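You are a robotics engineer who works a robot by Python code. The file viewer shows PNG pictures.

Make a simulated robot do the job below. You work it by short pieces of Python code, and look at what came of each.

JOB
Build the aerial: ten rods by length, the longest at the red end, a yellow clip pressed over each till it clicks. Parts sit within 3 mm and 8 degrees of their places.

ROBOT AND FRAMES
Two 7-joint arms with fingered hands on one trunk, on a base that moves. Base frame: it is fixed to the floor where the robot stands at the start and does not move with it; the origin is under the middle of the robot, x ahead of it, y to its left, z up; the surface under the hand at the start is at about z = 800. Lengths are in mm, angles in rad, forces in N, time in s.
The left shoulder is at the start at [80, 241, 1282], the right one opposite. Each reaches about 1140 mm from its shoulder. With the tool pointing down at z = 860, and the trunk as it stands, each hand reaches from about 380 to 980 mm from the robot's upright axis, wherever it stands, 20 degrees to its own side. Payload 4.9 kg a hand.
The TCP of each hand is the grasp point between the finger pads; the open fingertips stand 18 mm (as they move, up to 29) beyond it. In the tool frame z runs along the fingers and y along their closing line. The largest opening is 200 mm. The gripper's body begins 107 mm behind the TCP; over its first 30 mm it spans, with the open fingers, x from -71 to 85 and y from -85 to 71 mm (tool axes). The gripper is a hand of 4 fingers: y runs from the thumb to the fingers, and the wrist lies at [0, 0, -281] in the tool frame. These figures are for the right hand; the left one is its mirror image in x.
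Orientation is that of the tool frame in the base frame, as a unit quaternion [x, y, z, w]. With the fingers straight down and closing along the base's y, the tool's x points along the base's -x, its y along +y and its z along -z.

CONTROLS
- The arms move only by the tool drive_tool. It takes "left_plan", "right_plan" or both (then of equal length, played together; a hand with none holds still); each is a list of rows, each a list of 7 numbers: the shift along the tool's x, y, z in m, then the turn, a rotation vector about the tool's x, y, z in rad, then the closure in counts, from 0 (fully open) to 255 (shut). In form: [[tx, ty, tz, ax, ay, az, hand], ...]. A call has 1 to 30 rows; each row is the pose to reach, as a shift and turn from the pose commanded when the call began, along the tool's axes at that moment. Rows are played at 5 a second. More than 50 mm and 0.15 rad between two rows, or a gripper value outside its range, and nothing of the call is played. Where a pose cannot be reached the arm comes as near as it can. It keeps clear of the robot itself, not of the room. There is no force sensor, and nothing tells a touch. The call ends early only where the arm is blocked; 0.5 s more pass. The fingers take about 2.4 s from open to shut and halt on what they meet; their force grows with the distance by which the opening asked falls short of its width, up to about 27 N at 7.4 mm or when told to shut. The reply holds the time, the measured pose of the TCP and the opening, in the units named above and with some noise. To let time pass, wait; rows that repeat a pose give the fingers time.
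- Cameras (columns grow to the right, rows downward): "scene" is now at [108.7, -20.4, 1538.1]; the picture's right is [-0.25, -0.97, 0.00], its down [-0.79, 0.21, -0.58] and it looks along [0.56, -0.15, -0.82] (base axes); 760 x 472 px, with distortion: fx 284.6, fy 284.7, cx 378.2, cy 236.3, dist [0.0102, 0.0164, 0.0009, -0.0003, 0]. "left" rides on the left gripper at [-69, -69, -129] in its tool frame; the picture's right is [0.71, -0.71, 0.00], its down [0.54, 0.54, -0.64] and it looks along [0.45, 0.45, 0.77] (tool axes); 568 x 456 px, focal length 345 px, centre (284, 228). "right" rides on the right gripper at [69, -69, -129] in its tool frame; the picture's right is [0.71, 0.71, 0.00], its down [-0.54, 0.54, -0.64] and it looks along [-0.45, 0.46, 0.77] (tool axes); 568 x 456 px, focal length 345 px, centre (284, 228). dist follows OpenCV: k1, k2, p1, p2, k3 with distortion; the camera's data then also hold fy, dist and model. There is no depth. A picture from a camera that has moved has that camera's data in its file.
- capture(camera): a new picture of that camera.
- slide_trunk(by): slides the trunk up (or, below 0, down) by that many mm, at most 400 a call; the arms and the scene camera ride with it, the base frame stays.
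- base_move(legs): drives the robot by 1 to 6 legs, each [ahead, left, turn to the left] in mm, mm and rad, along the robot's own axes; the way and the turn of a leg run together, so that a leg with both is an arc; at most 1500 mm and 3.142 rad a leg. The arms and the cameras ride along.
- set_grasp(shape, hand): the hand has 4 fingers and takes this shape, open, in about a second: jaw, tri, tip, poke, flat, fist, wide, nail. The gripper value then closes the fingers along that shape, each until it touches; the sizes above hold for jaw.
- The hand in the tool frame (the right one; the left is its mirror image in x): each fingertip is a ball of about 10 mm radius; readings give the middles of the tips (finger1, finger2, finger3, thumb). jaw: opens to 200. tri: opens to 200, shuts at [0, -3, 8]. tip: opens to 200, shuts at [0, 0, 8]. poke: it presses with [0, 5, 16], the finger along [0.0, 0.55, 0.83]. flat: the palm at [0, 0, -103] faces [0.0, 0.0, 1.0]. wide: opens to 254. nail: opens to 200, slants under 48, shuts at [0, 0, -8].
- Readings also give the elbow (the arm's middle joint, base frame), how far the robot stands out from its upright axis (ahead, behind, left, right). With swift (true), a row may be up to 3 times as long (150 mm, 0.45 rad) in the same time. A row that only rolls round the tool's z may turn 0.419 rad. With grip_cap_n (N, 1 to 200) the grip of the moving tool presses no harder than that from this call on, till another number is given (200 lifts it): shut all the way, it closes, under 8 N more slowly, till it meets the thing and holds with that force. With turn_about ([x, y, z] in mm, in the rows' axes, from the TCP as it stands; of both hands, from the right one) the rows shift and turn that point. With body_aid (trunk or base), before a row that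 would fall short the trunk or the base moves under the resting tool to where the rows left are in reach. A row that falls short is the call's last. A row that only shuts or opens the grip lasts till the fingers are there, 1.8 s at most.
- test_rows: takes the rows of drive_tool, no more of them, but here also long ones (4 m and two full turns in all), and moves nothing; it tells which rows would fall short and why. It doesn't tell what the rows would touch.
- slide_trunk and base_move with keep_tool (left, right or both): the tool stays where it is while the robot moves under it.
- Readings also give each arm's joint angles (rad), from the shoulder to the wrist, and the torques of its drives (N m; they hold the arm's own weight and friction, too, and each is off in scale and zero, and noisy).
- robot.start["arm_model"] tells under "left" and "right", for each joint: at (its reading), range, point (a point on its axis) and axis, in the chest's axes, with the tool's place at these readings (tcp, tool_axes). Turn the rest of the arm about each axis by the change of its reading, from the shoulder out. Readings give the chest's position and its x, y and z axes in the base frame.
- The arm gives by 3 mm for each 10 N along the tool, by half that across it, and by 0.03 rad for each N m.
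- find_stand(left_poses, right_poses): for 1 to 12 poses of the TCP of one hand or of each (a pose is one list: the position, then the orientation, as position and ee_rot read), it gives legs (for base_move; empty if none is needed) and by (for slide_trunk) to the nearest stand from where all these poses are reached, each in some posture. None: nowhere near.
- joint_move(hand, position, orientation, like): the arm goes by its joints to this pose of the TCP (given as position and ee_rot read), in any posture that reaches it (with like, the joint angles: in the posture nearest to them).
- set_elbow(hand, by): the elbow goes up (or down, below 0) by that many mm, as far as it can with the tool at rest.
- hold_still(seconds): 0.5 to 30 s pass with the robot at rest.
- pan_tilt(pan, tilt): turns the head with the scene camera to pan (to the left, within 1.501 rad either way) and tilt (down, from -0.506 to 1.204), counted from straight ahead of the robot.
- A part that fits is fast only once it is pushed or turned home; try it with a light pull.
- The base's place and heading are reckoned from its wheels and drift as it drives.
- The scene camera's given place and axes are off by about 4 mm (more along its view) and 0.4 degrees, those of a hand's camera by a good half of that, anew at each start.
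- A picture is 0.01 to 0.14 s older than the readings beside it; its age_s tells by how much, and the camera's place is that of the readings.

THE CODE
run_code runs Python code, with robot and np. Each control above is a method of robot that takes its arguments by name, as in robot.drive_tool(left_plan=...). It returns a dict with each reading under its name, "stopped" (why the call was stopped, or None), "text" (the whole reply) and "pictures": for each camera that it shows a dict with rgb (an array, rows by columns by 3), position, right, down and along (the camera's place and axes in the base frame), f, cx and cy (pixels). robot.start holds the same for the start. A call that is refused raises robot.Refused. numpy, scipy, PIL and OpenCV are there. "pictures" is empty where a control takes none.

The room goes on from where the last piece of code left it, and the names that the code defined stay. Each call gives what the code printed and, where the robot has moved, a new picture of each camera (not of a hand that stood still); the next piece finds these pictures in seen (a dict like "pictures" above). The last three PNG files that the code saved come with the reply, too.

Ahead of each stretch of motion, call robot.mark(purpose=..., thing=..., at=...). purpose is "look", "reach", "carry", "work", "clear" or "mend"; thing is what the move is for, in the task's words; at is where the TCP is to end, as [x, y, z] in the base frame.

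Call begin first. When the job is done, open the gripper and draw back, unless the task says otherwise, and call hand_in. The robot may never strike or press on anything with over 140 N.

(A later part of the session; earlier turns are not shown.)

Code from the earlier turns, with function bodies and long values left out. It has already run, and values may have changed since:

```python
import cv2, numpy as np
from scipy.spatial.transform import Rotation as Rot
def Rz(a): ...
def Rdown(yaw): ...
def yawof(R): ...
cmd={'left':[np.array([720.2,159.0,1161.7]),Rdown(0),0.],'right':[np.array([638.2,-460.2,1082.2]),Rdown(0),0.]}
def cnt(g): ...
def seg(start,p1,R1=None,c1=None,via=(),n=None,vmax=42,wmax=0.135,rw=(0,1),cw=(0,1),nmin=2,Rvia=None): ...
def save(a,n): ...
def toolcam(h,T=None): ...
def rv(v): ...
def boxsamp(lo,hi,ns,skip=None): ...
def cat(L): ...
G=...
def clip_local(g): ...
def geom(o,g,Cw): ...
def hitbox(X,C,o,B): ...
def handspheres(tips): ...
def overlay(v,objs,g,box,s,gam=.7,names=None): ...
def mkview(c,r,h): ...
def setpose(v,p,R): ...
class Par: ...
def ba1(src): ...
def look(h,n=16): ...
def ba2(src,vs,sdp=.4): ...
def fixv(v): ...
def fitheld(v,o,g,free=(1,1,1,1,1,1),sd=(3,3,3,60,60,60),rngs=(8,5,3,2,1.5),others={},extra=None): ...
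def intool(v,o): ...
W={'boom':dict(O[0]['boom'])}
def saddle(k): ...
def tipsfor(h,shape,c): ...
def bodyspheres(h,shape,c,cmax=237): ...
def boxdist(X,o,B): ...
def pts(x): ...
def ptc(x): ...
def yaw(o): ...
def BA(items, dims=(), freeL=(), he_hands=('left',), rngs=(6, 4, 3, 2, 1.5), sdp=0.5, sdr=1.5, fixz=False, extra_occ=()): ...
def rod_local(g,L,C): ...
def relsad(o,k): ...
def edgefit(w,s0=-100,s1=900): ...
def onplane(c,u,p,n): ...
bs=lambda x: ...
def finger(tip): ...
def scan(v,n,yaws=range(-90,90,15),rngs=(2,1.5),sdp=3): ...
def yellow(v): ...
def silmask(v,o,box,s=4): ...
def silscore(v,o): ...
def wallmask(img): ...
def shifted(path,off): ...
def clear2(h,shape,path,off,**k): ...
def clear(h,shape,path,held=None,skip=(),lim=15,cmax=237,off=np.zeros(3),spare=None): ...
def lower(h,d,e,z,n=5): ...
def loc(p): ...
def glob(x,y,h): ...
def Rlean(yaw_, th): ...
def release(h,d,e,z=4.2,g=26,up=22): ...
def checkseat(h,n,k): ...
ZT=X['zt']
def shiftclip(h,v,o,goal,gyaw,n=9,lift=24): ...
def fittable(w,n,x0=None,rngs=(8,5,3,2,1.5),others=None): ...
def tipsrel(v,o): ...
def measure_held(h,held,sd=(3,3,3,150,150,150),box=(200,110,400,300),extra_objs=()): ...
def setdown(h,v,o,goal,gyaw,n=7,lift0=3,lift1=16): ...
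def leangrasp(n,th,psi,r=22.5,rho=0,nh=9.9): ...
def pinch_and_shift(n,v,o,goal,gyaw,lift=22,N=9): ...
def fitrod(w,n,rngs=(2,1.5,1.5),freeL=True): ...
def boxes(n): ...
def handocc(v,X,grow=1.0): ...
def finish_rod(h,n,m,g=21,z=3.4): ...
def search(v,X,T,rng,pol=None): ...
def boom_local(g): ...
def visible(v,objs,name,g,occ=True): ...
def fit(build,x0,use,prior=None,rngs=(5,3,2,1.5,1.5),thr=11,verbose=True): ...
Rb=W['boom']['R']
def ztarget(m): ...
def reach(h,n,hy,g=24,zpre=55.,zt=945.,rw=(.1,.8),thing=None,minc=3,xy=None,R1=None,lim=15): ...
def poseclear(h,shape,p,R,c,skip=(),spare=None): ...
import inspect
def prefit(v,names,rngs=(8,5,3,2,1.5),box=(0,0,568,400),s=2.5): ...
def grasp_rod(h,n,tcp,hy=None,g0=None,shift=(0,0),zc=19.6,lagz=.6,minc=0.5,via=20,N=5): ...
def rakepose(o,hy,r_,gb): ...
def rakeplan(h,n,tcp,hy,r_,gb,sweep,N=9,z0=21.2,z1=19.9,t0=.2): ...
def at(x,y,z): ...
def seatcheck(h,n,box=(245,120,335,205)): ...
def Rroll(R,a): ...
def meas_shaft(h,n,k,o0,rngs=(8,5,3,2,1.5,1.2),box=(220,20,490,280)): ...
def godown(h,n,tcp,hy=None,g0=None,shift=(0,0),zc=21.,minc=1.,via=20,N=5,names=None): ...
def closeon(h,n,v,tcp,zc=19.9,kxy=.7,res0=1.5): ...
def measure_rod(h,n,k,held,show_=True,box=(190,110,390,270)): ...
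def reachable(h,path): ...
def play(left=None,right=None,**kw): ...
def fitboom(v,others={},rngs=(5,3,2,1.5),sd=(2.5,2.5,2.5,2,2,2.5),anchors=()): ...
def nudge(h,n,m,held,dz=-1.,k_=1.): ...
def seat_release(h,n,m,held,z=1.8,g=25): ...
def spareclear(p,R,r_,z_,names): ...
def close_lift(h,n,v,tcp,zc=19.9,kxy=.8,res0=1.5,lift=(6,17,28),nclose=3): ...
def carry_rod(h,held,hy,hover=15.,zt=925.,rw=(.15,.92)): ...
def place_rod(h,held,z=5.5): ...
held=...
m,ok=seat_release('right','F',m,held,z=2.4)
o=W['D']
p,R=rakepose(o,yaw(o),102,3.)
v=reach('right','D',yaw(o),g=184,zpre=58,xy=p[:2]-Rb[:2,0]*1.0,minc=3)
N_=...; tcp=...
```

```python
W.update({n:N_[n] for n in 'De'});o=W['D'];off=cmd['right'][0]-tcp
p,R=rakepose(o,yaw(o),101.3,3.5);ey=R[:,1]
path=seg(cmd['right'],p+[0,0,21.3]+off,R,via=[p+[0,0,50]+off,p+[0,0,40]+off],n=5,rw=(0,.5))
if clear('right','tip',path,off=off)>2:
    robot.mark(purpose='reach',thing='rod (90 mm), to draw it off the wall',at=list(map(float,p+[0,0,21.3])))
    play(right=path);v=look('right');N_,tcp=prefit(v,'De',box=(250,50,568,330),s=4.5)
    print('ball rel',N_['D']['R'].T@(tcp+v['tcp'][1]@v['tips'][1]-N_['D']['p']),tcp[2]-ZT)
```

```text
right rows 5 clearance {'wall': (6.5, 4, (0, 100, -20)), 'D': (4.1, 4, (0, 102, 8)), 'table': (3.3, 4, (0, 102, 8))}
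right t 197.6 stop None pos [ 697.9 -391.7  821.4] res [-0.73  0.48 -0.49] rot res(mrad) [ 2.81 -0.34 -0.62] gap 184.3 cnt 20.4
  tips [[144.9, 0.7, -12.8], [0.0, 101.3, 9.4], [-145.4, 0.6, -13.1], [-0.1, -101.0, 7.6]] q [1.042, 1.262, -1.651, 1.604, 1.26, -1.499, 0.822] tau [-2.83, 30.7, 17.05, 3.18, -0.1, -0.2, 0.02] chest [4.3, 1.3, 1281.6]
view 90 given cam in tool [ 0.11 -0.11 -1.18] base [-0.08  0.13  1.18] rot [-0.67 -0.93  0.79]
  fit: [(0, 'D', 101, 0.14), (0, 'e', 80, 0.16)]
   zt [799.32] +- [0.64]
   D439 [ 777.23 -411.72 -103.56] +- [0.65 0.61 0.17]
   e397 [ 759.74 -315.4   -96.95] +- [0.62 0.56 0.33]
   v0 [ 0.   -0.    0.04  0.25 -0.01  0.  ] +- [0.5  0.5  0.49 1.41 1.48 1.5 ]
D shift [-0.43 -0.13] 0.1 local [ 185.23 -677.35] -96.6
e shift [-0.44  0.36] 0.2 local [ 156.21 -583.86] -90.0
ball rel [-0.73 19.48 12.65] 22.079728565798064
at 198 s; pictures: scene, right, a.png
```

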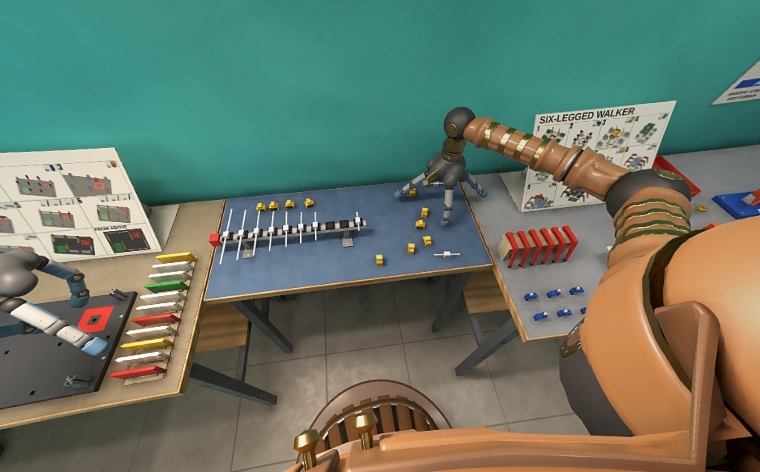

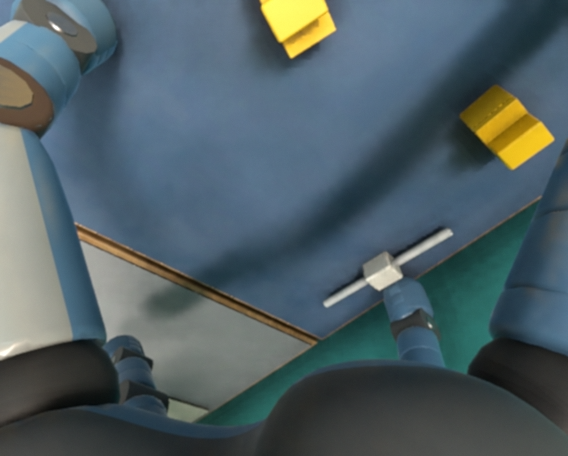

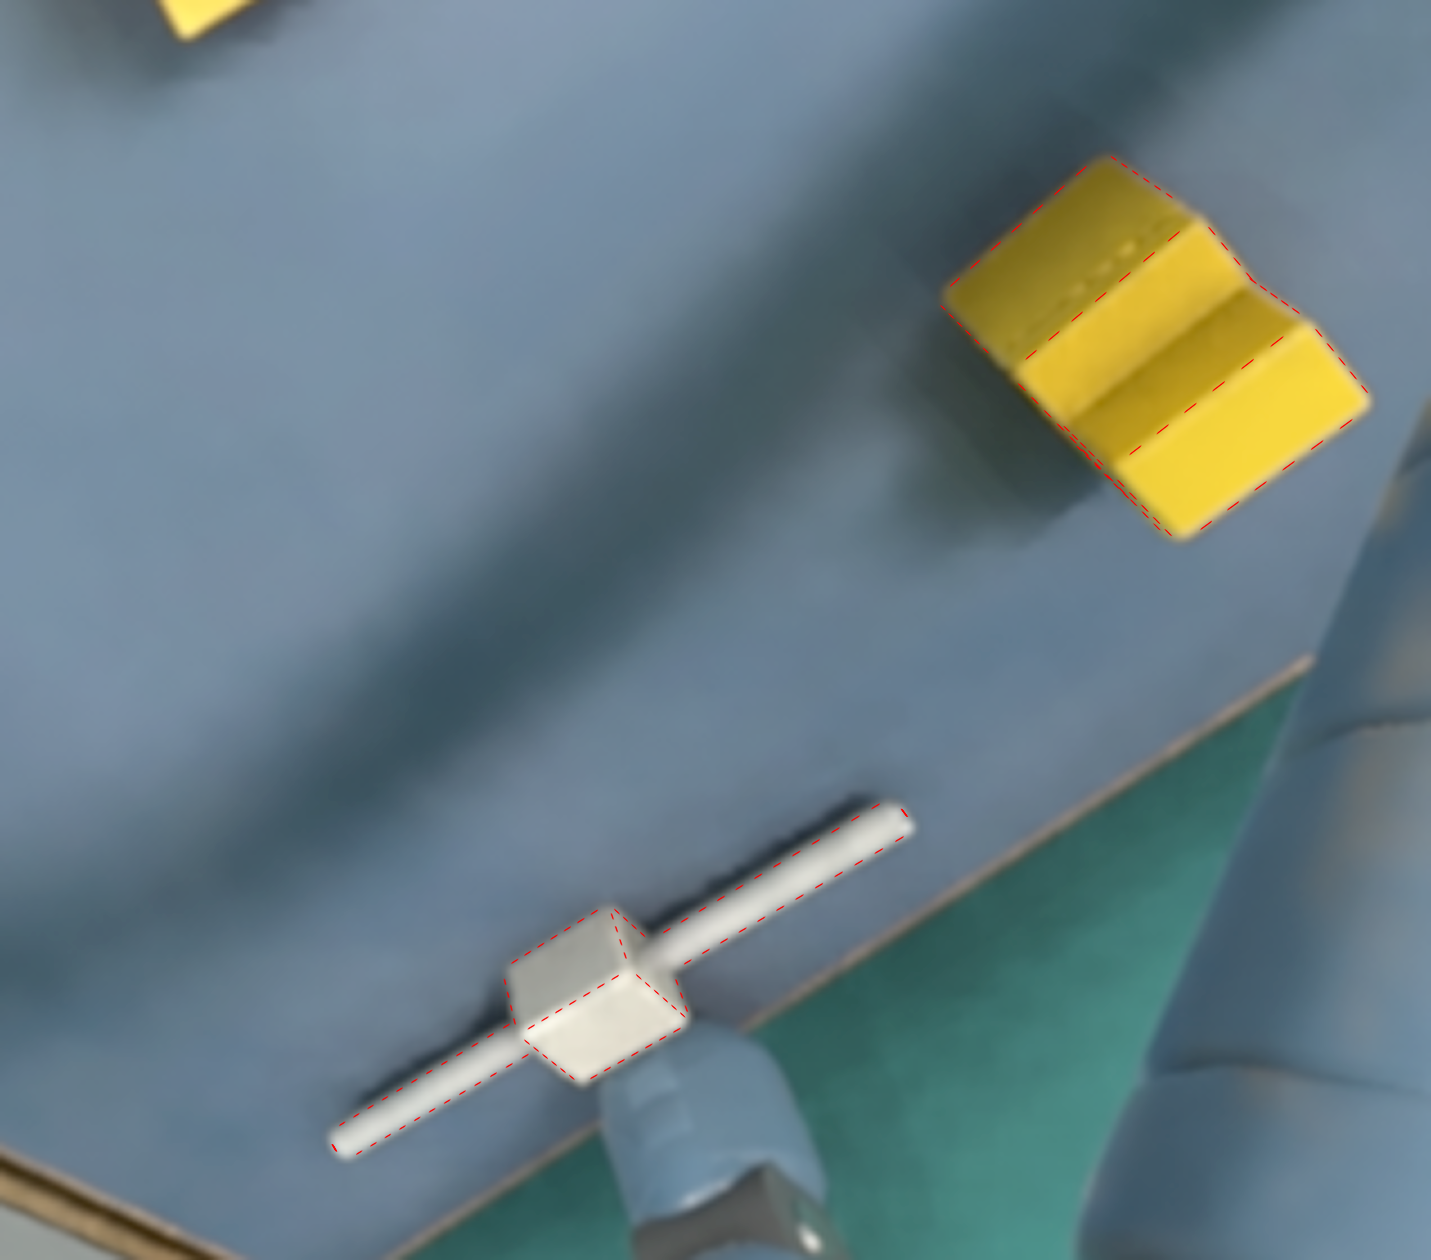

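```python
W['D']=N_['D'];o=W['D'];p0,R0_,c=cmd['right'];off=p0-tcp;ey=R0_[:,1]
s0=p0+o['R'][:,0]*.6-[0,0,.5]
path=seg(cmd['right'],s0-48.5*ey,via=[s0-2*ey],n=7)
if clear('right','tip',path,off=off,skip=('D',))>2:
    robot.mark(purpose='carry',thing='rod (90 mm), drawn off the wall',at=list(map(float,path[-1][0]-off)))
    play(right=path);v=look('right');W['D']=dict(o,p=o['p']-46*ey);N_,tcp=prefit(v,'D',box=(250,50,568,330),s=4.5,rngs=(10,6,3,2,1.5))
    print('ball rel',N_['D']['R'].T@(tcp+v['tcp'][1]@v['tips'][1]-N_['D']['p']),tcp[2]-ZT)
```

```text
right rows 7 clearance {'wall': (9.1, 0, (0, 100, -20)), 'table': (3.6, 6, (0, 102, 8))}
right t 199.3 stop None pos [ 650.  -381.3  820.2] res [-1.35  0.05 -1.19] rot res(mrad) [ 2.47 -3.14  2.19] gap 184.3 cnt 20.4
  tips [[144.9, 0.7, -12.8], [0.0, 101.3, 9.4], [-145.4, 0.6, -13.1], [-0.1, -101.0, 7.6]] q [1.127, 1.255, -1.688, 1.765, 1.237, -1.515, 0.902] tau [-2.83, 28.09, 17.5, 2.33, -0.01, -0.31, 0.12] chest [4.1, 0.8, 1279.3]
view 91 given cam in tool [ 1.25 -0.08 -2.15] base [0.21 1.23 2.16] rot [-1.24 -0.14 -0.02]
  fit: [(0, 'D', 98, 0.13)]
   zt [798.8] +- [0.65]
   D547 [ 732.05 -400.27 -108.37] +- [0.66 0.61 0.18]
   v0 [ 0.   -0.    0.06 -0.08  0.09  0.01] +- [0.5  0.5  0.49 1.48 1.49 1.5 ]
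D shift [-0.48  0.62] -4.8 local [ 138.99 -671.45] -101.4
ball rel [-0.8  17.11 12.25] 21.40085634060449
at 199 s; pictures: scene, right, a.png
```

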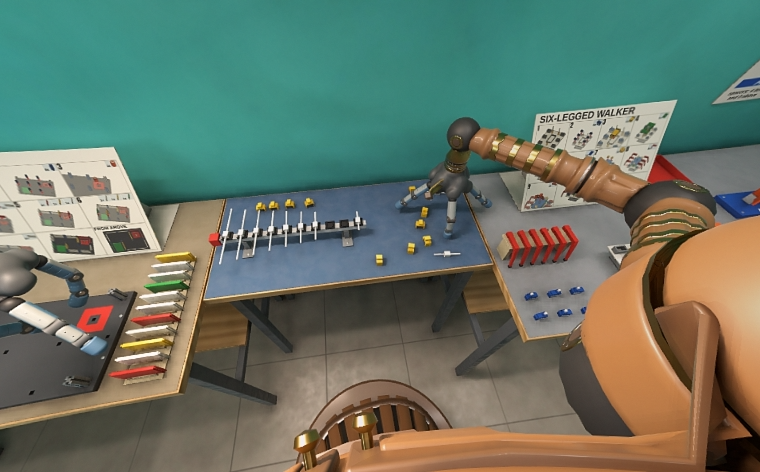

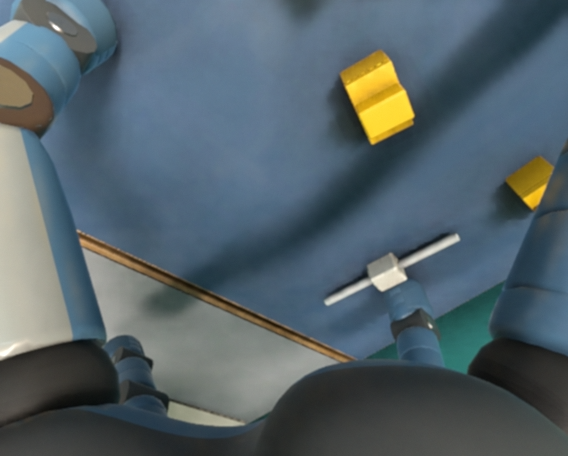

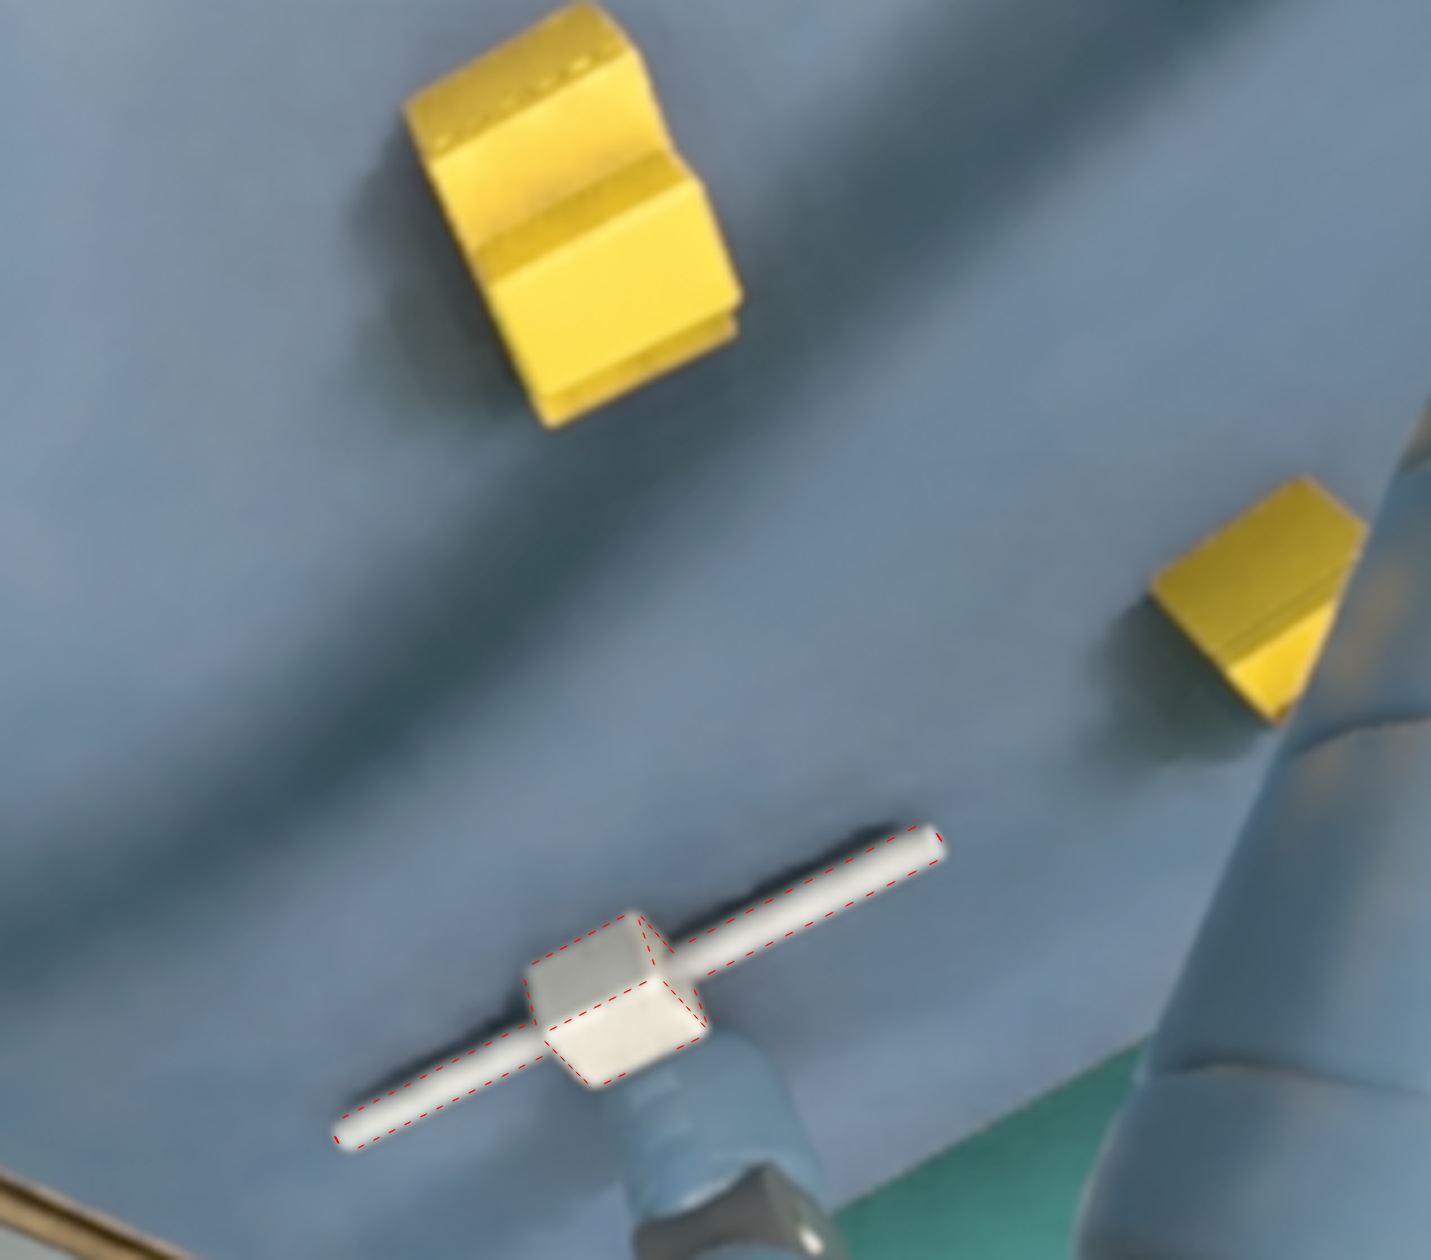

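```python
W['D']=N_['D'];o=W['D'];p0,R0_,c=cmd['right'];off=p0-tcp;ey=R0_[:,1]
tg=o['p']+[0,0,37]+off
path=[[p0+ey*4+[0,0,5],R0_,c]]
path+=seg(path[-1],tg,Rdown(yaw(o)),cnt(23),via=[p0+ey*6+[0,0,19],p0+ey*20+[0,0,19]],n=12,cw=(0,.9),rw=(.2,1))
if clear('right','tip',path,off=off,skip=('D',))>2:
    clear('right','tip',path,off=off)
    robot.mark(purpose='reach',thing='rod (90 mm)',at=list(map(float,o['p']+[0,0,20])))
    play(right=path);v=look('right');N_,tcp=prefit(v,'De',box=(120,50,568,330),s=3)
```

```text
right rows 13 clearance {'table': (5.9, 0, (0, 102, 8)), 'wall': (11.4, 12, (0, 62, -46))}
right rows 13 clearance {'table': (5.9, 0, (0, 102, 8)), 'D': (0.3, 1, (0, 94, 8)), 'wall': (11.4, 12, (0, 62, -46))}
right t 202.4 stop None pos [ 732.3 -400.2  836.1] res [-1.09  0.12 -0.89] rot res(mrad) [1.62 1.17 3.98] gap 29.5 cnt 225.7
  tips [[144.9, 0.7, -12.8], [-0.4, 18.5, 7.8], [-145.4, 0.6, -13.1], [-0.6, -25.8, 7.0]] q [0.979, 1.278, -1.599, 1.492, 1.281, -1.517, 0.84] tau [-3.12, 32.04, 16.63, 2.59, -0.1, -0.12, 0.13] chest [5.6, 0.7, 1282.9]
view 92 given cam in tool [ 1.07 -0.17 -1.37] base [0.18 1.07 1.37] rot [-1.14 -0.93  1.62]
  fit: [(0, 'D', 94, 0.08), (0, 'e', 77, 0.14)]
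   zt [799.12] +- [0.62]
   D421 [ 733.72 -401.08 -108.52] +- [0.58 0.57 0.13]
   e397 [ 759.68 -315.67  -97.13] +- [0.58 0.55 0.28]
   v0 [-0.    0.    0.05 -0.35  0.05 -0.  ] +- [0.5  0.5  0.49 1.44 1.45 1.5 ]
D shift [ 1.67 -0.81] -0.2 local [ 140.75 -672.05] -101.6
e shift [-0.51  0.1 ] 0.1 local [ 156.18 -584.13] -90.2
at 203 s; pictures: scene, right, a.png
```

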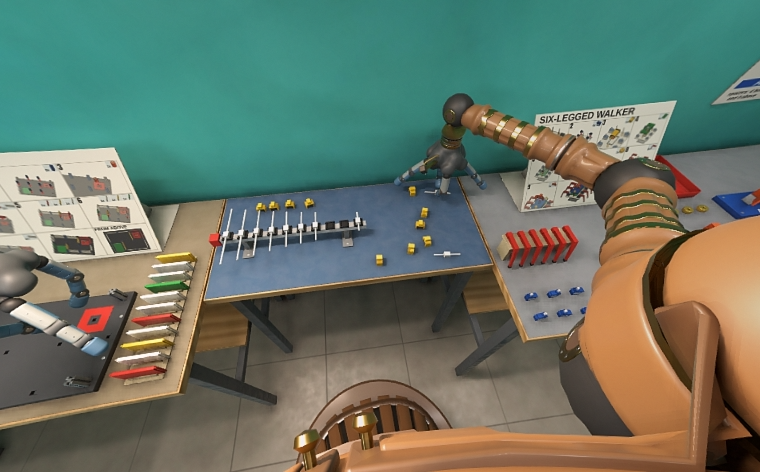

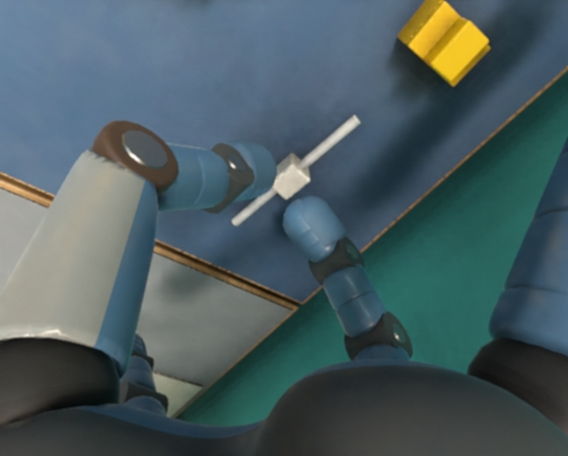

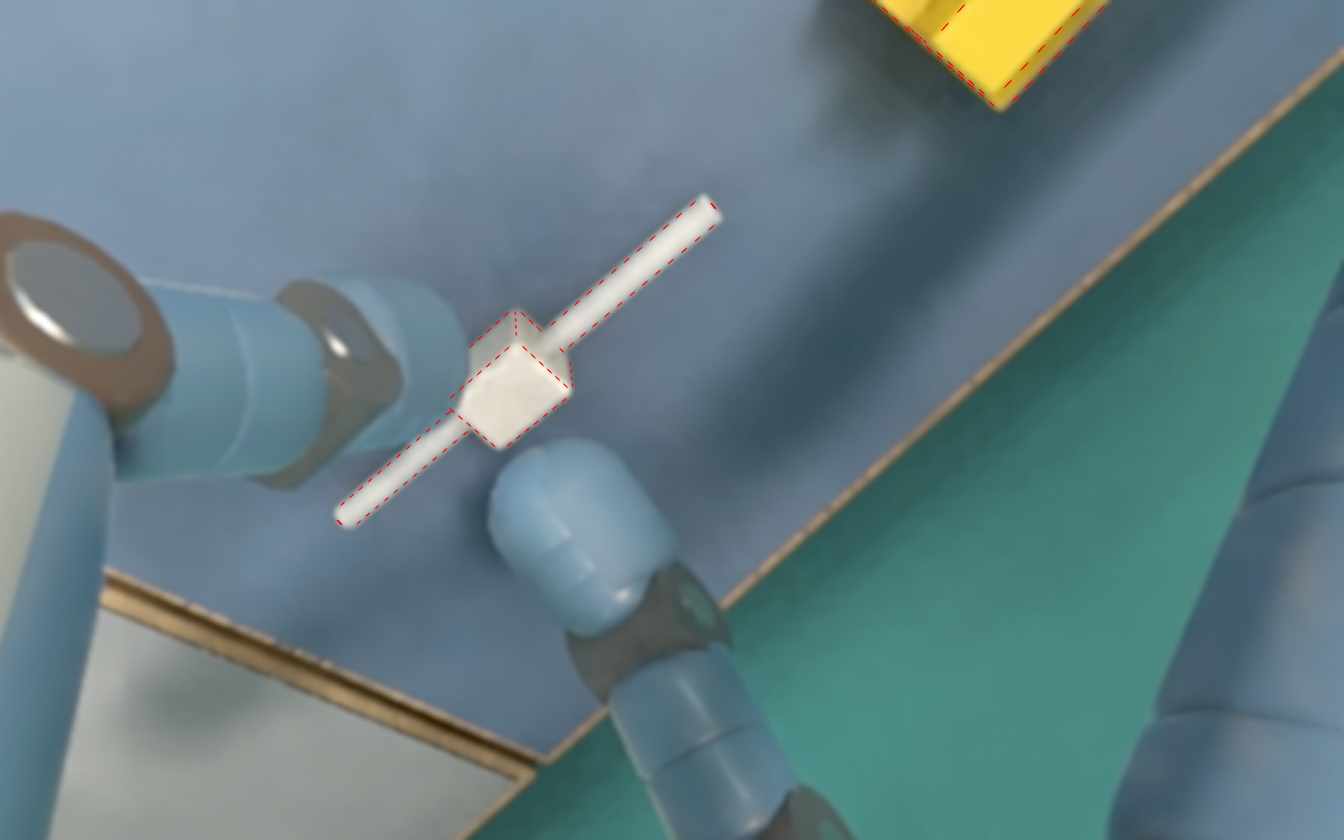

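```python
W['D']=N_['D']
print([spareclear(W['D']['p']+[0,0,z],Rdown(yaw(W['D'])),r_,z_,['e','f']) for z,r_,z_ in ((20,146,-12),(20,134,-4),(20,118,5),(32,125,2),(48,114,6))])
v,tcp=godown('right','D',tcp,g0=32,zc=20.8,via=6,N=4,names='De')
```

```text
[{'e': 27.6, 'f': 99.7}, {'e': 18.5, 'f': 96.3}, {'e': 3.8, 'f': 88.3}, {'e': 14.7, 'f': 94.7}, {'e': 11.2, 'f': 92.2}]
right rows 4 clearance {'wall': (5.9, 3, (0, 66, -47)), 'D': (8.9, 3, (0, 26, 8)), 'table': (2.8, 3, (0, 26, 8))}
right t 203.8 stop None pos [ 734.4 -400.9  819.6] res [-0.41  0.3  -1.21] rot res(mrad) [ 2.79 -0.46 -2.13] gap 32.7 cnt 214.2
  tips [[143.2, 0.1, -10.9], [-0.2, 26.1, 7.9], [-145.4, 0.6, -13.1], [0.5, -26.0, 7.5]] q [0.972, 1.272, -1.62, 1.47, 1.279, -1.492, 0.84] tau [-2.33, 32.42, 16.74, 3.08, -0.06, -0.25, 0.12] chest [4.9, 1.3, 1279.5]
view 93 given cam in tool [ 1.13  0.44 -1.57] base [0.78 0.92 1.58] rot [0.37 1.01 0.86]
  fit: [(0, 'D', 98, 0.09), (0, 'e', 74, 0.15)]
   zt [798.08] +- [0.59]
   D329 [ 734.24 -400.58 -108.58] +- [0.56 0.56 0.12]
   e397 [ 760.22 -315.21  -97.  ] +- [0.57 0.54 0.28]
   v0 [-0.   -0.    0.08 -0.21  0.2  -0.  ] +- [0.5  0.5  0.49 1.43 1.44 1.5 ]
D shift [0.53 0.5 ] -0.1 local [ 141.21 -671.5 ] -101.6
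e shift [0.03 0.55] 0.2 local [ 156.67 -583.61] -90.0
dz [0.   0.   2.85] tcp height 21.52464507751256 rel [ 0.25  0.25 21.52]
at 204 s; pictures: scene, right, a.png
```

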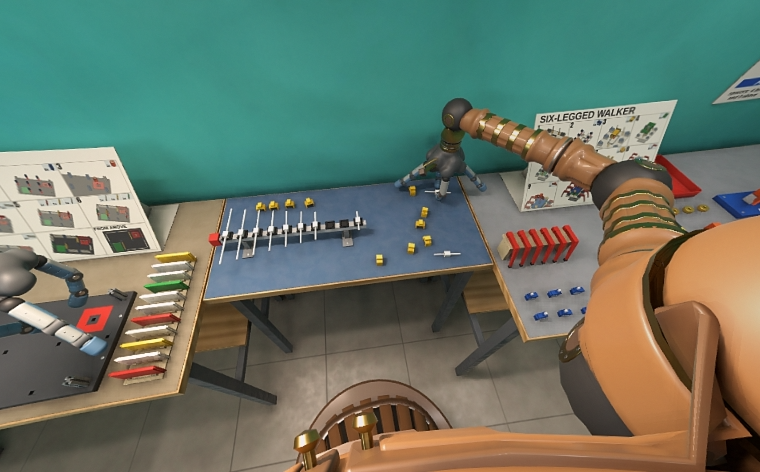

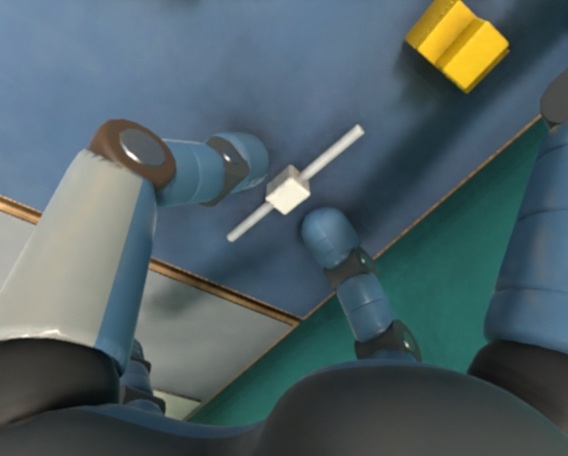

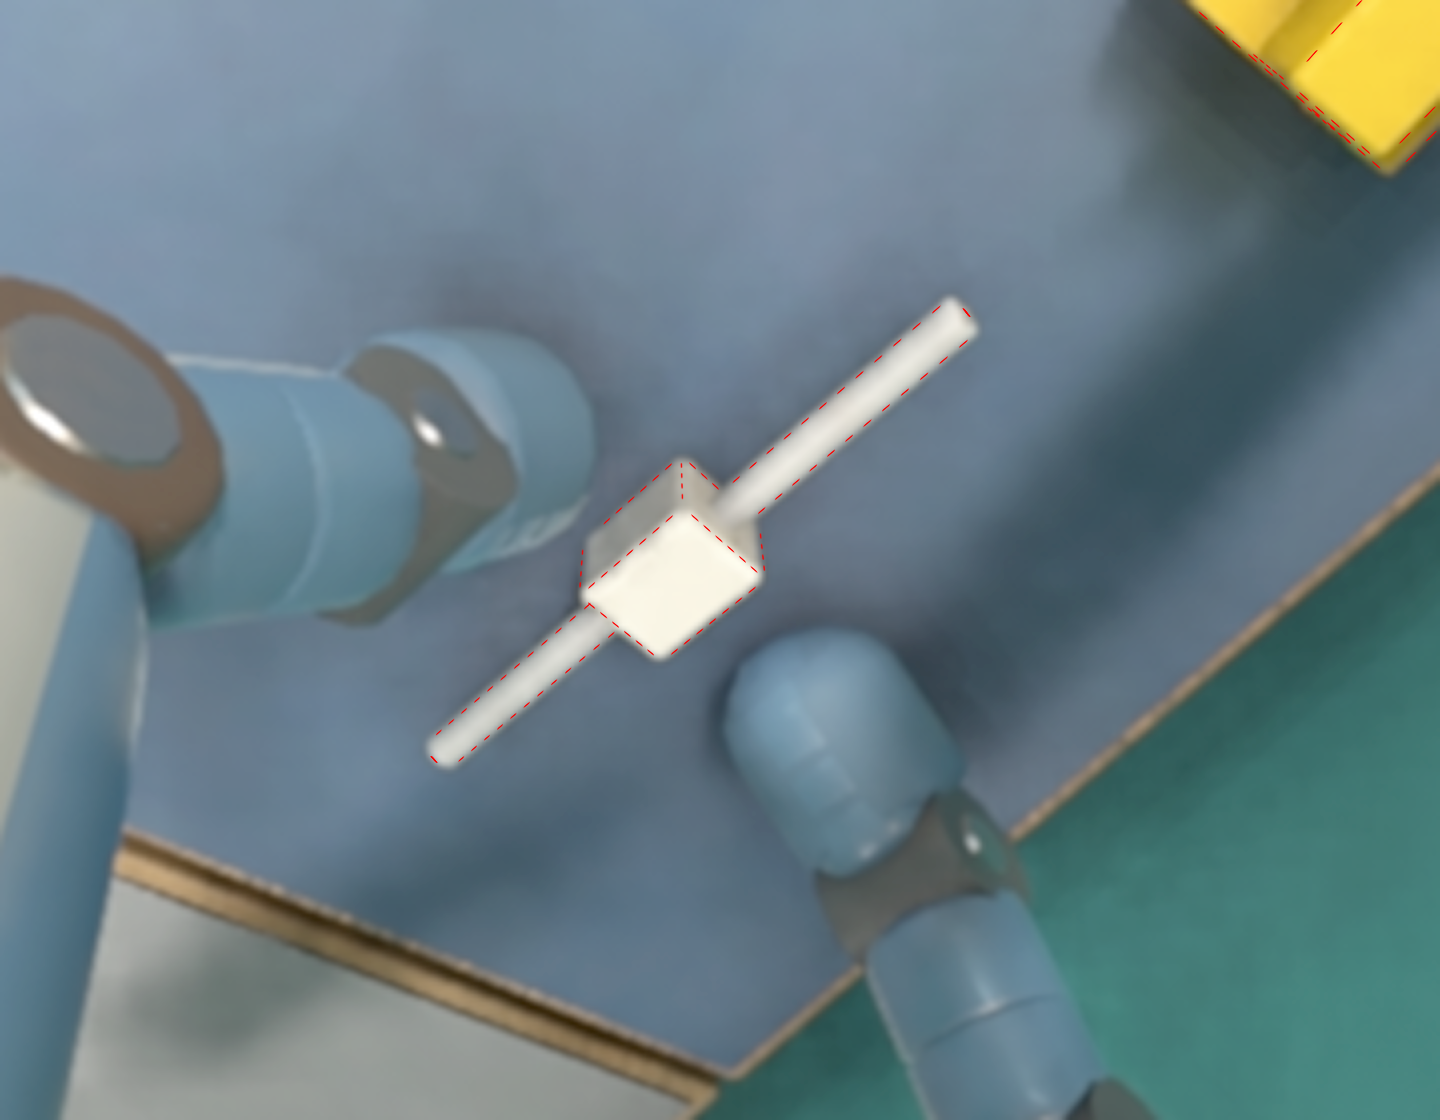

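```python
src=inspect.getsource(close_lift).replace("[[p0+d,R0_,c]]+[[p0+d,R0_,cnt(11)]]*nclose","[[p0+d,R0_,cnt(g_)] for g_ in gaps]").replace("nclose=3","gaps=(23,17,11,11,11)")
exec(src)
v,held=close_lift('right','D',v,tcp,gaps=(26,20,15,11,11,11),zc=19.8)
```

```text
adjust [-0.2   0.15 -1.72]
right t 206.8 stop None pos [ 735.4 -399.8  846.1] res [ 0.79  1.24 -0.99] rot res(mrad) [ 2.79 -0.46 -2.13] gap 22.6 cnt 241.0
  tips [[115.5, -0.3, 6.5], [0.6, 7.3, 0.3], [-116.1, -0.1, 6.0], [0.2, -12.1, 3.1]] q [0.977, 1.293, -1.59, 1.496, 1.297, -1.529, 0.85] tau [-3.7, 32.62, 17.32, 1.92, 0.1, -0.31, 0.0] chest [5.1, 1.3, 1279.5]
view 94 given cam in tool [-0.42 -0.72 -2.58] base [-0.82 -0.18  2.58] rot [-0.55  2.5   1.55]
  fit: [(0, 'o', 21, 0.06)]
  fit: [(0, 'o', 21, 0.06)]
  fit: [(0, 'o', 21, 0.06)]
D in tool [-0.94  0.76 19.35] [-0.09 -0.39 -0.19]
  tip on part [-1.42  6.47 19.08] [-3.92]
  tip on part [ -1.01 -12.92  16.21] [-3.33]
at 207 s; pictures: scene, right, a.png
```

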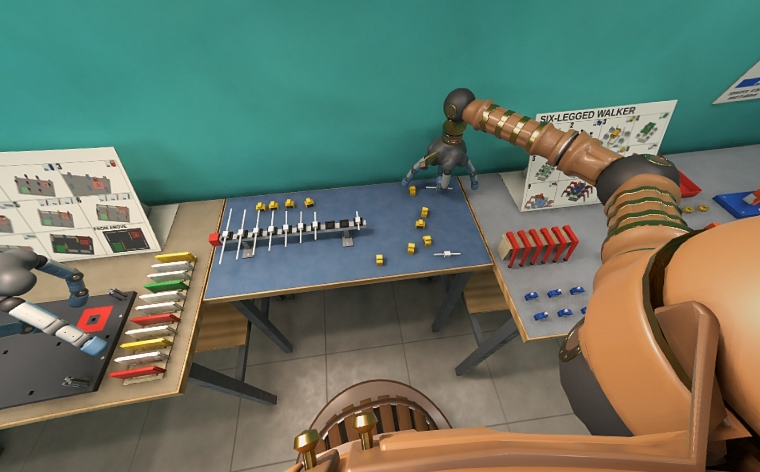

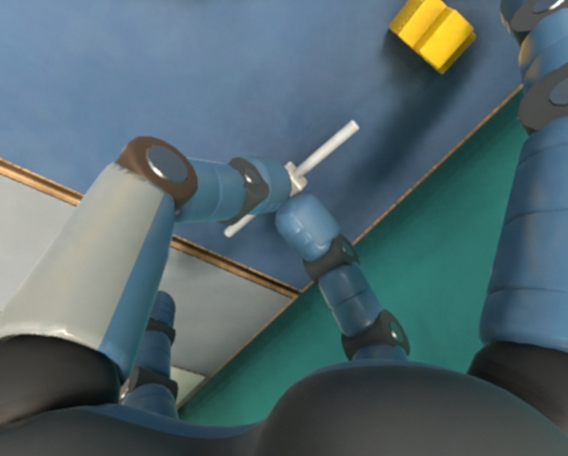

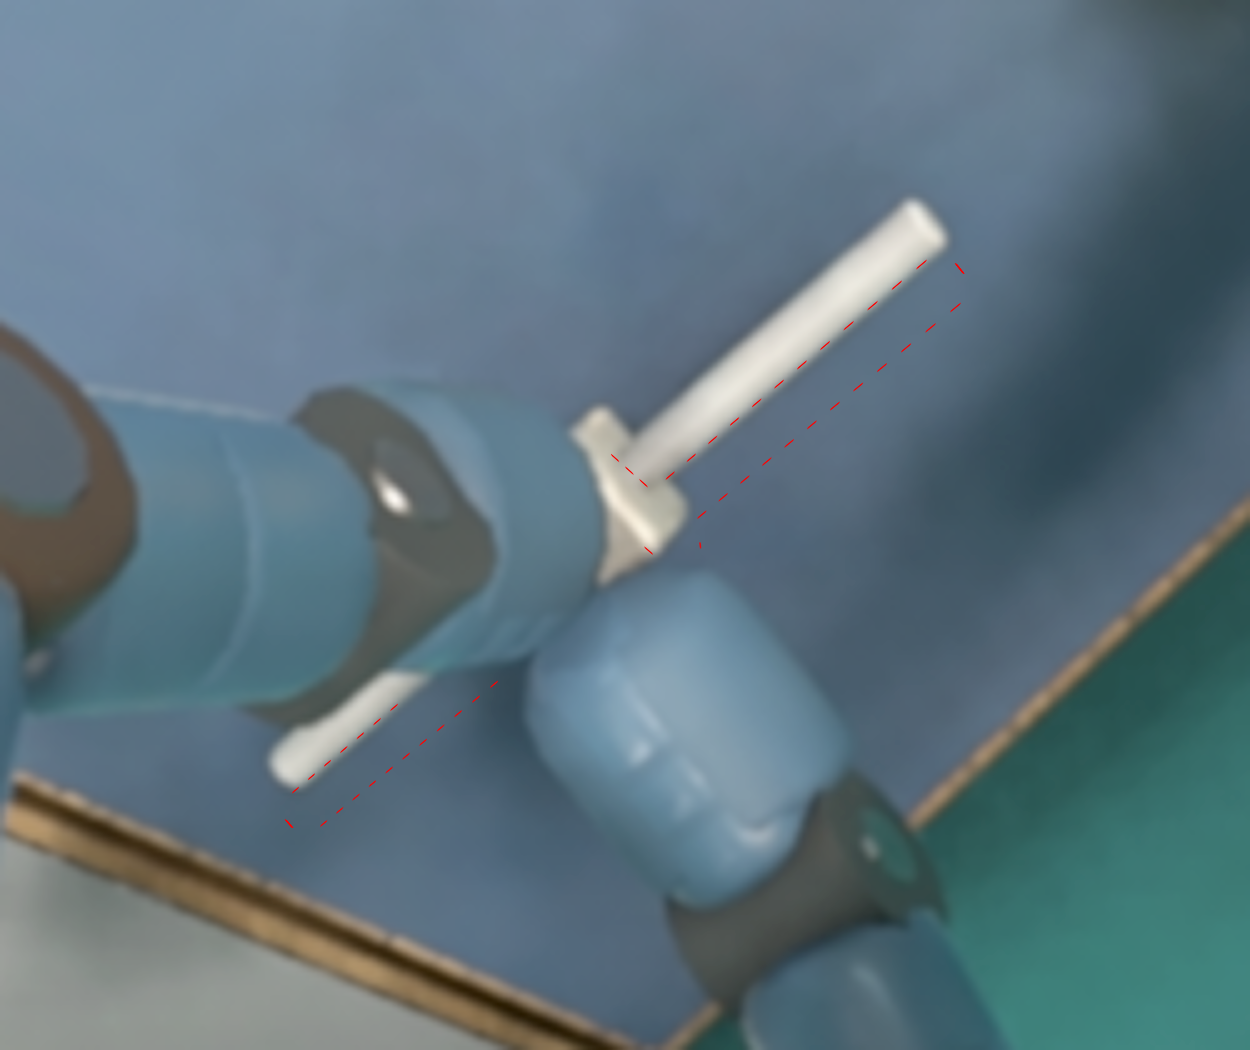

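```python
w=fixv(v);p,R=v['tcp'];best=None
for r0 in (-35,-20,20,35):
    Ro=Rz(yawof(R))@Rot.from_euler('x',r0,degrees=True).as_matrix();ax=p+R@[0,-2.5,15.5]
    q=fitheld(w,dict(W['D'],p=ax-Ro@[0,0,7],R=Ro),G,rngs=(10,6,3,2,1.5),sd=(3,3,3,200,60,100))
    print(r0,R.T@(q['p']+q['R']@[0,0,7]-p),Rot.from_matrix(Rz(yawof(R)).T@q['R']).as_euler('ZYX',degrees=True),'axis height',(q['p']+q['R']@[0,0,7])[2]+2.5-ZT)
    if best is None or fit.n*(1-fit.q)>best[0]:best=(fit.n*(1-fit.q),q)
q=best[1];save(overlay(w,{'D':q},G,(200,100,400,260),6,.8),'a.png')
```

```text
fit: [(0, 'o', 51, 0.07)]
-35 [-0.16 -2.89 15.86] [  0.84   1.72 -42.6 ] axis height 31.815496266796004
  fit: [(0, 'o', 54, 0.07)]
-20 [-0.32 -2.56 16.6 ] [ 0.51  1.   12.09] axis height 31.072843326593215
  fit: [(0, 'o', 55, 0.07)]
20 [-0.55 -2.08 17.72] [ 0.03 -0.04 22.39] axis height 29.953671642544123
  fit: [(0, 'o', 55, 0.08)]
35 [-0.56 -2.05 17.77] [ 0.   -0.1  23.32] axis height 29.90162551895446
at 207 s; pictures: a.png
```

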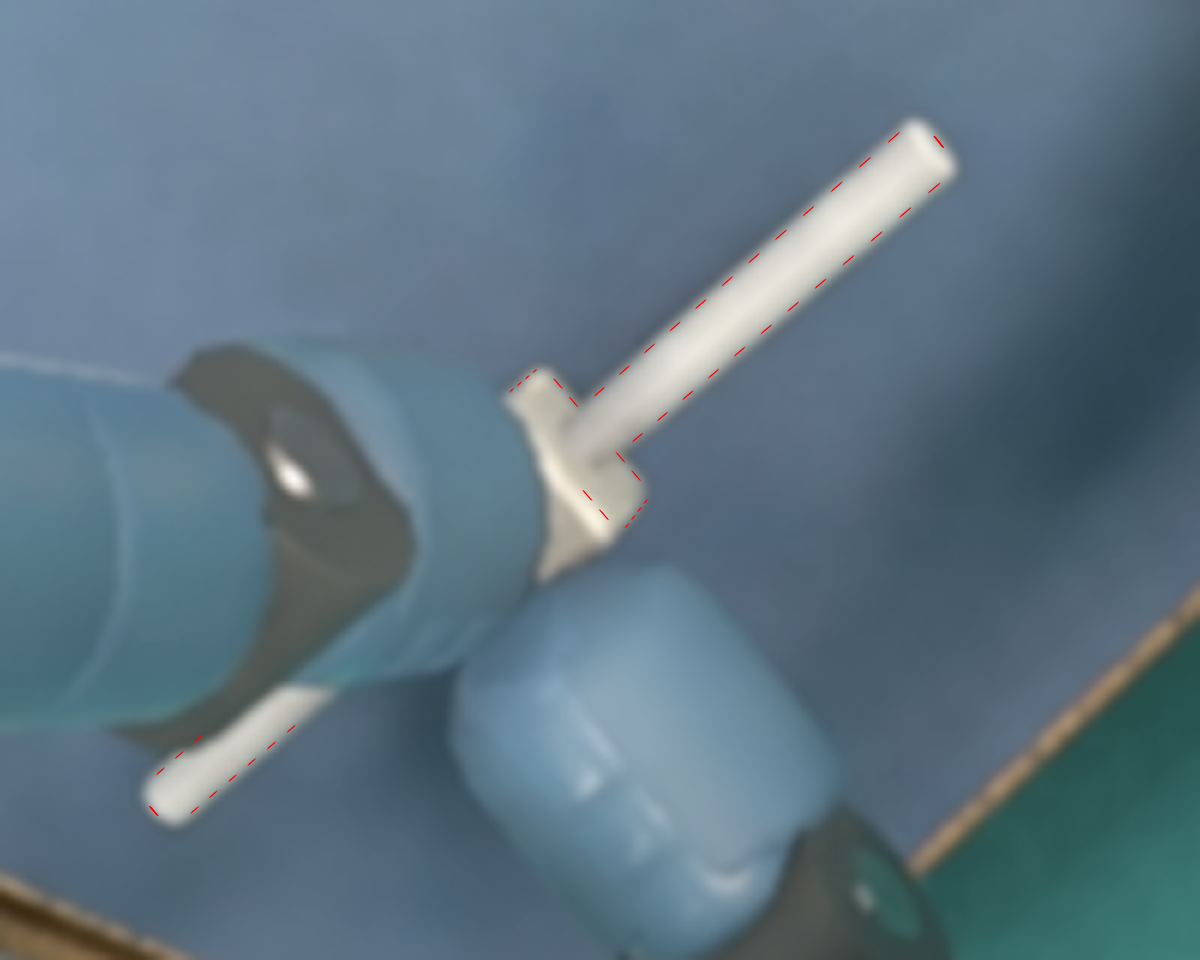

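```python
p0,R0_,c=cmd['right']
path=seg(cmd['right'],p0-[0,0,20.5],n=4)
path+=[[path[-1][0],R0_,cnt(34)],[path[-1][0],R0_,cnt(34)]]
robot.mark(purpose='mend',thing='rod (90 mm), set down to grip anew',at=list(map(float,path[-1][0])))
play(right=path);v=look('right')
W['D']=dict(W['D'],p=np.array([733.5,-400.3,ZT]),R=Rz(-108.5))
N_,tcp=prefit(v,'De',box=(120,50,480,330),s=4,rngs=(12,8,5,3,2,1.5));print(tcp[2]-ZT,N_['D']['R'].T@(tcp-N_['D']['p']))
```

```text
right t 208.7 stop None pos [ 734.4 -400.9  825.3] res [-0.21  0.14 -1.29] rot res(mrad) [ 2.79 -0.46 -2.13] gap 33.6 cnt 211.6
  tips [[143.8, -0.7, -11.0], [0.0, 26.9, 8.7], [-146.3, 0.6, -12.5], [-0.6, -27.5, 7.7]] q [0.972, 1.272, -1.613, 1.473, 1.279, -1.499, 0.841] tau [-2.06, 31.88, 17.06, 1.68, -0.06, -0.25, 0.06] chest [6.2, 1.0, 1281.9]
view 95 given cam in tool [ 1.    0.38 -2.37] base [0.68 0.82 2.38] rot [-2.38  1.64  1.87]
  fit: [(0, 'D', 103, 0.08), (0, 'e', 76, 0.16)]
   zt [797.74] +- [0.6]
   D468 [ 734.68 -401.88 -108.65] +- [0.57 0.56 0.12]
   e680 [ 760.25 -315.91  -97.13] +- [0.57 0.55 0.29]
   v0 [-0.    0.01  0.09 -0.55  0.28  0.  ] +- [0.5  0.5  0.49 1.43 1.44 1.5 ]
D shift [ 1.18 -1.58] -0.2 local [ 141.8  -672.73] -101.7
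e shift [ 0.02 -0.7 ] -0.1 local [ 156.77 -584.3 ] -90.2
27.564210264776193 [-0.83 -0.58 27.56]
at 209 s; pictures: scene, right, a.png
```

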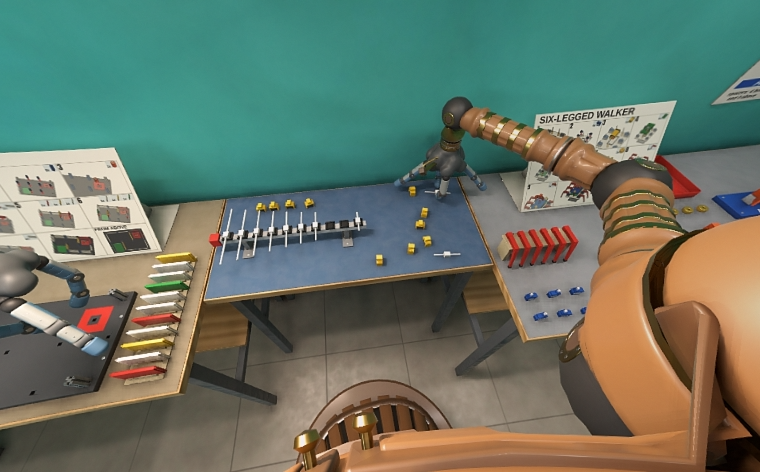

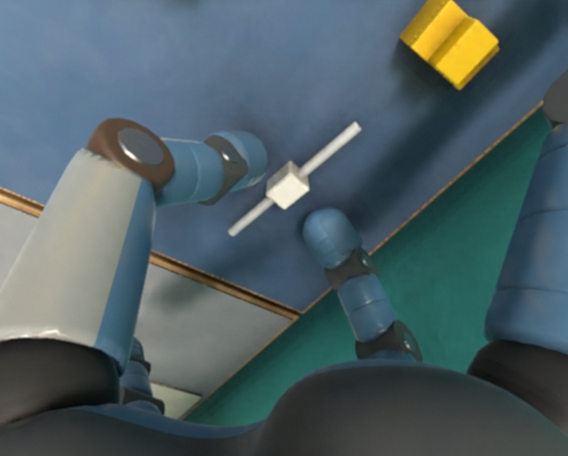

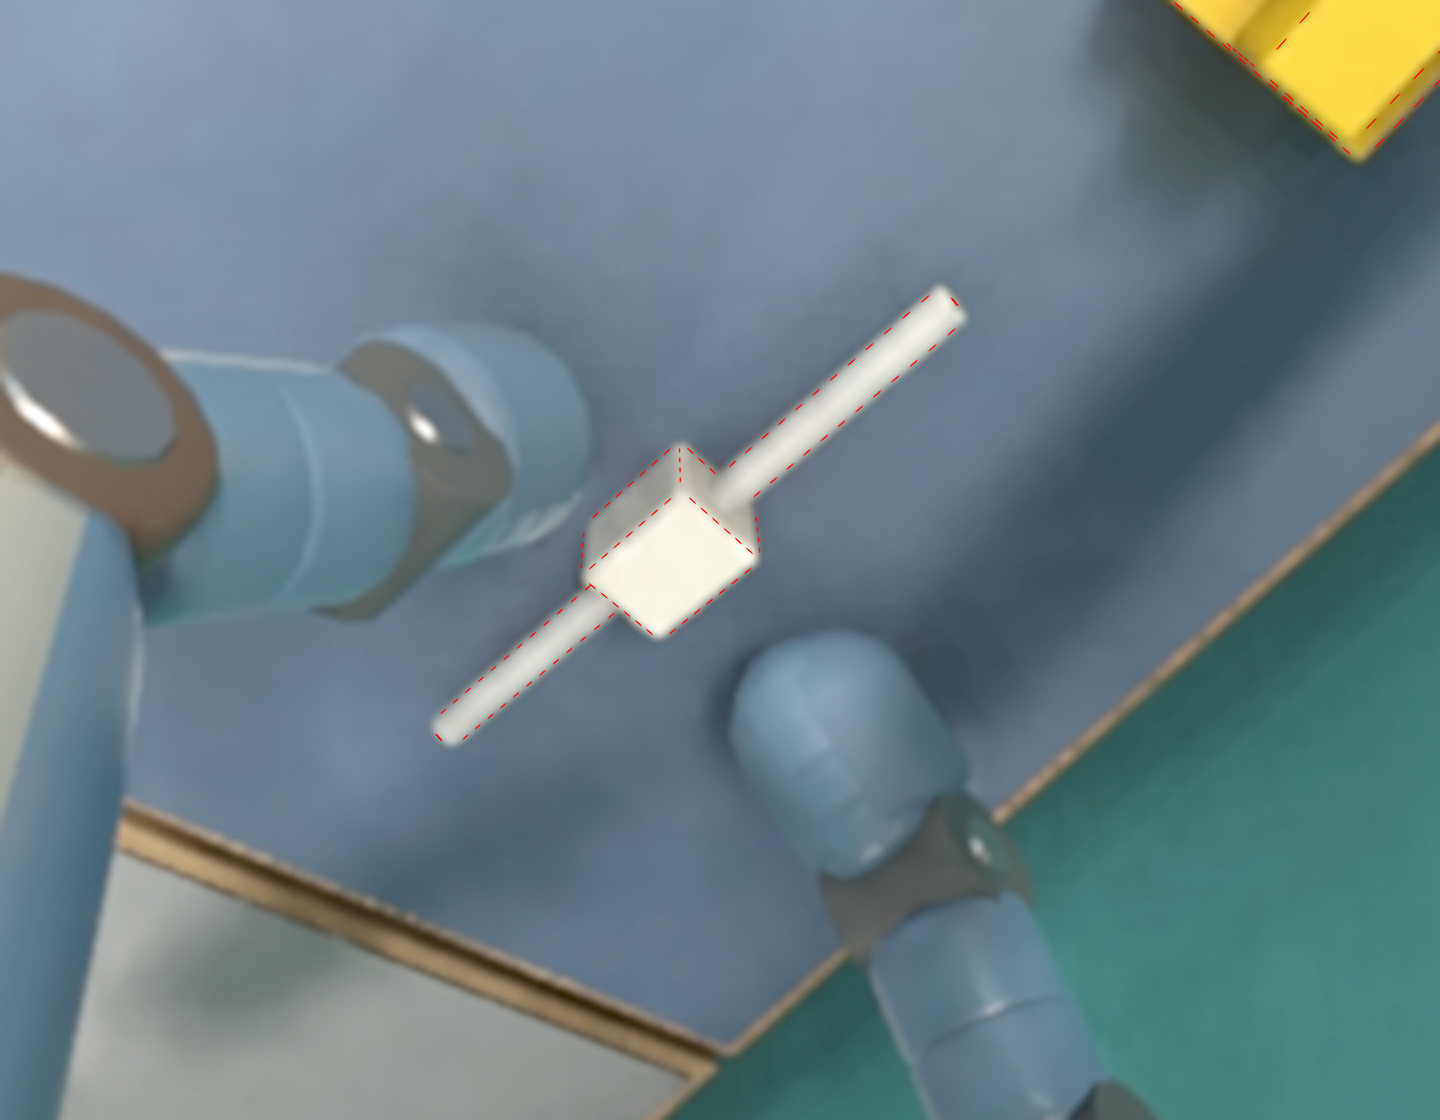

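```python
W['D']=N_['D'];o=W['D'];p0,R0_,c=cmd['right'];d=(o['p']-tcp)*[1,1,0]
path=[[p0+d,R0_,cnt(27)],[p0+d-[0,0,1.5],R0_,cnt(21)],[p0+d-[0,0,4.5],R0_,cnt(21)],[p0+d-[0,0,7.],R0_,cnt(21)]]
robot.mark(purpose='mend',thing='rod (90 mm), gripped anew',at=list(map(float,o['p']+[0,0,20.4])))
play(right=path);v=look('right');N_,tcp=prefit(v,'De',box=(120,50,480,330),s=4);W['D']=N_['D'];print(tcp[2]-ZT,N_['D']['R'].T@(tcp-N_['D']['p']))
t=np.array(v['tips'])
if abs(t[1,1]+t[3,1])<2 and min(t[1,2],t[3,2])>7 and abs(tcp[2]-ZT-20.6)<1.6:v,held=closeon('right','D',v,tcp,zc=20.3)
```

```text
right t 210.0 stop None pos [ 735.7 -401.7  818.3] res [ 0.81  0.32 -1.29] rot res(mrad) [ 3.25  2.34 -2.13] gap 21.9 cnt 228.2
  tips [[138.0, 0.7, -5.7], [0.4, 13.0, 4.0], [-139.6, -0.6, -7.4], [-0.1, -15.5, 5.2]] q [0.972, 1.265, -1.618, 1.466, 1.272, -1.492, 0.836] tau [-3.7, 31.1, 16.85, 2.45, -0.13, -0.28, 0.07] chest [6.2, 1.0, 1281.9]
view 96 given cam in tool [ 0.33 -2.74 -2.61] base [-2.48  1.18  2.62] rot [-4.22 -1.34  2.57]
  fit: [(0, 'D', 71, 0.12), (0, 'e', 64, 0.17)]
   zt [799.57] +- [0.59]
   D378 [ 734.82 -400.43 -108.51] +- [0.56 0.56 0.12]
   e680 [ 760.72 -315.23  -97.57] +- [0.57 0.54 0.29]
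   v0 [-0.   -0.    0.04  0.5  -0.25 -0.  ] +- [0.5  0.5  0.49 1.44 1.46 1.5 ]
D shift [0.14 1.45] 0.1 local [ 141.77 -671.27] -101.6
e shift [ 0.5  -0.02] -0.6 local [ 157.16 -583.57] -90.6
18.734658640307885 [ 0.93  1.24 18.73]
at 210 s; pictures: scene, right, a.png
```

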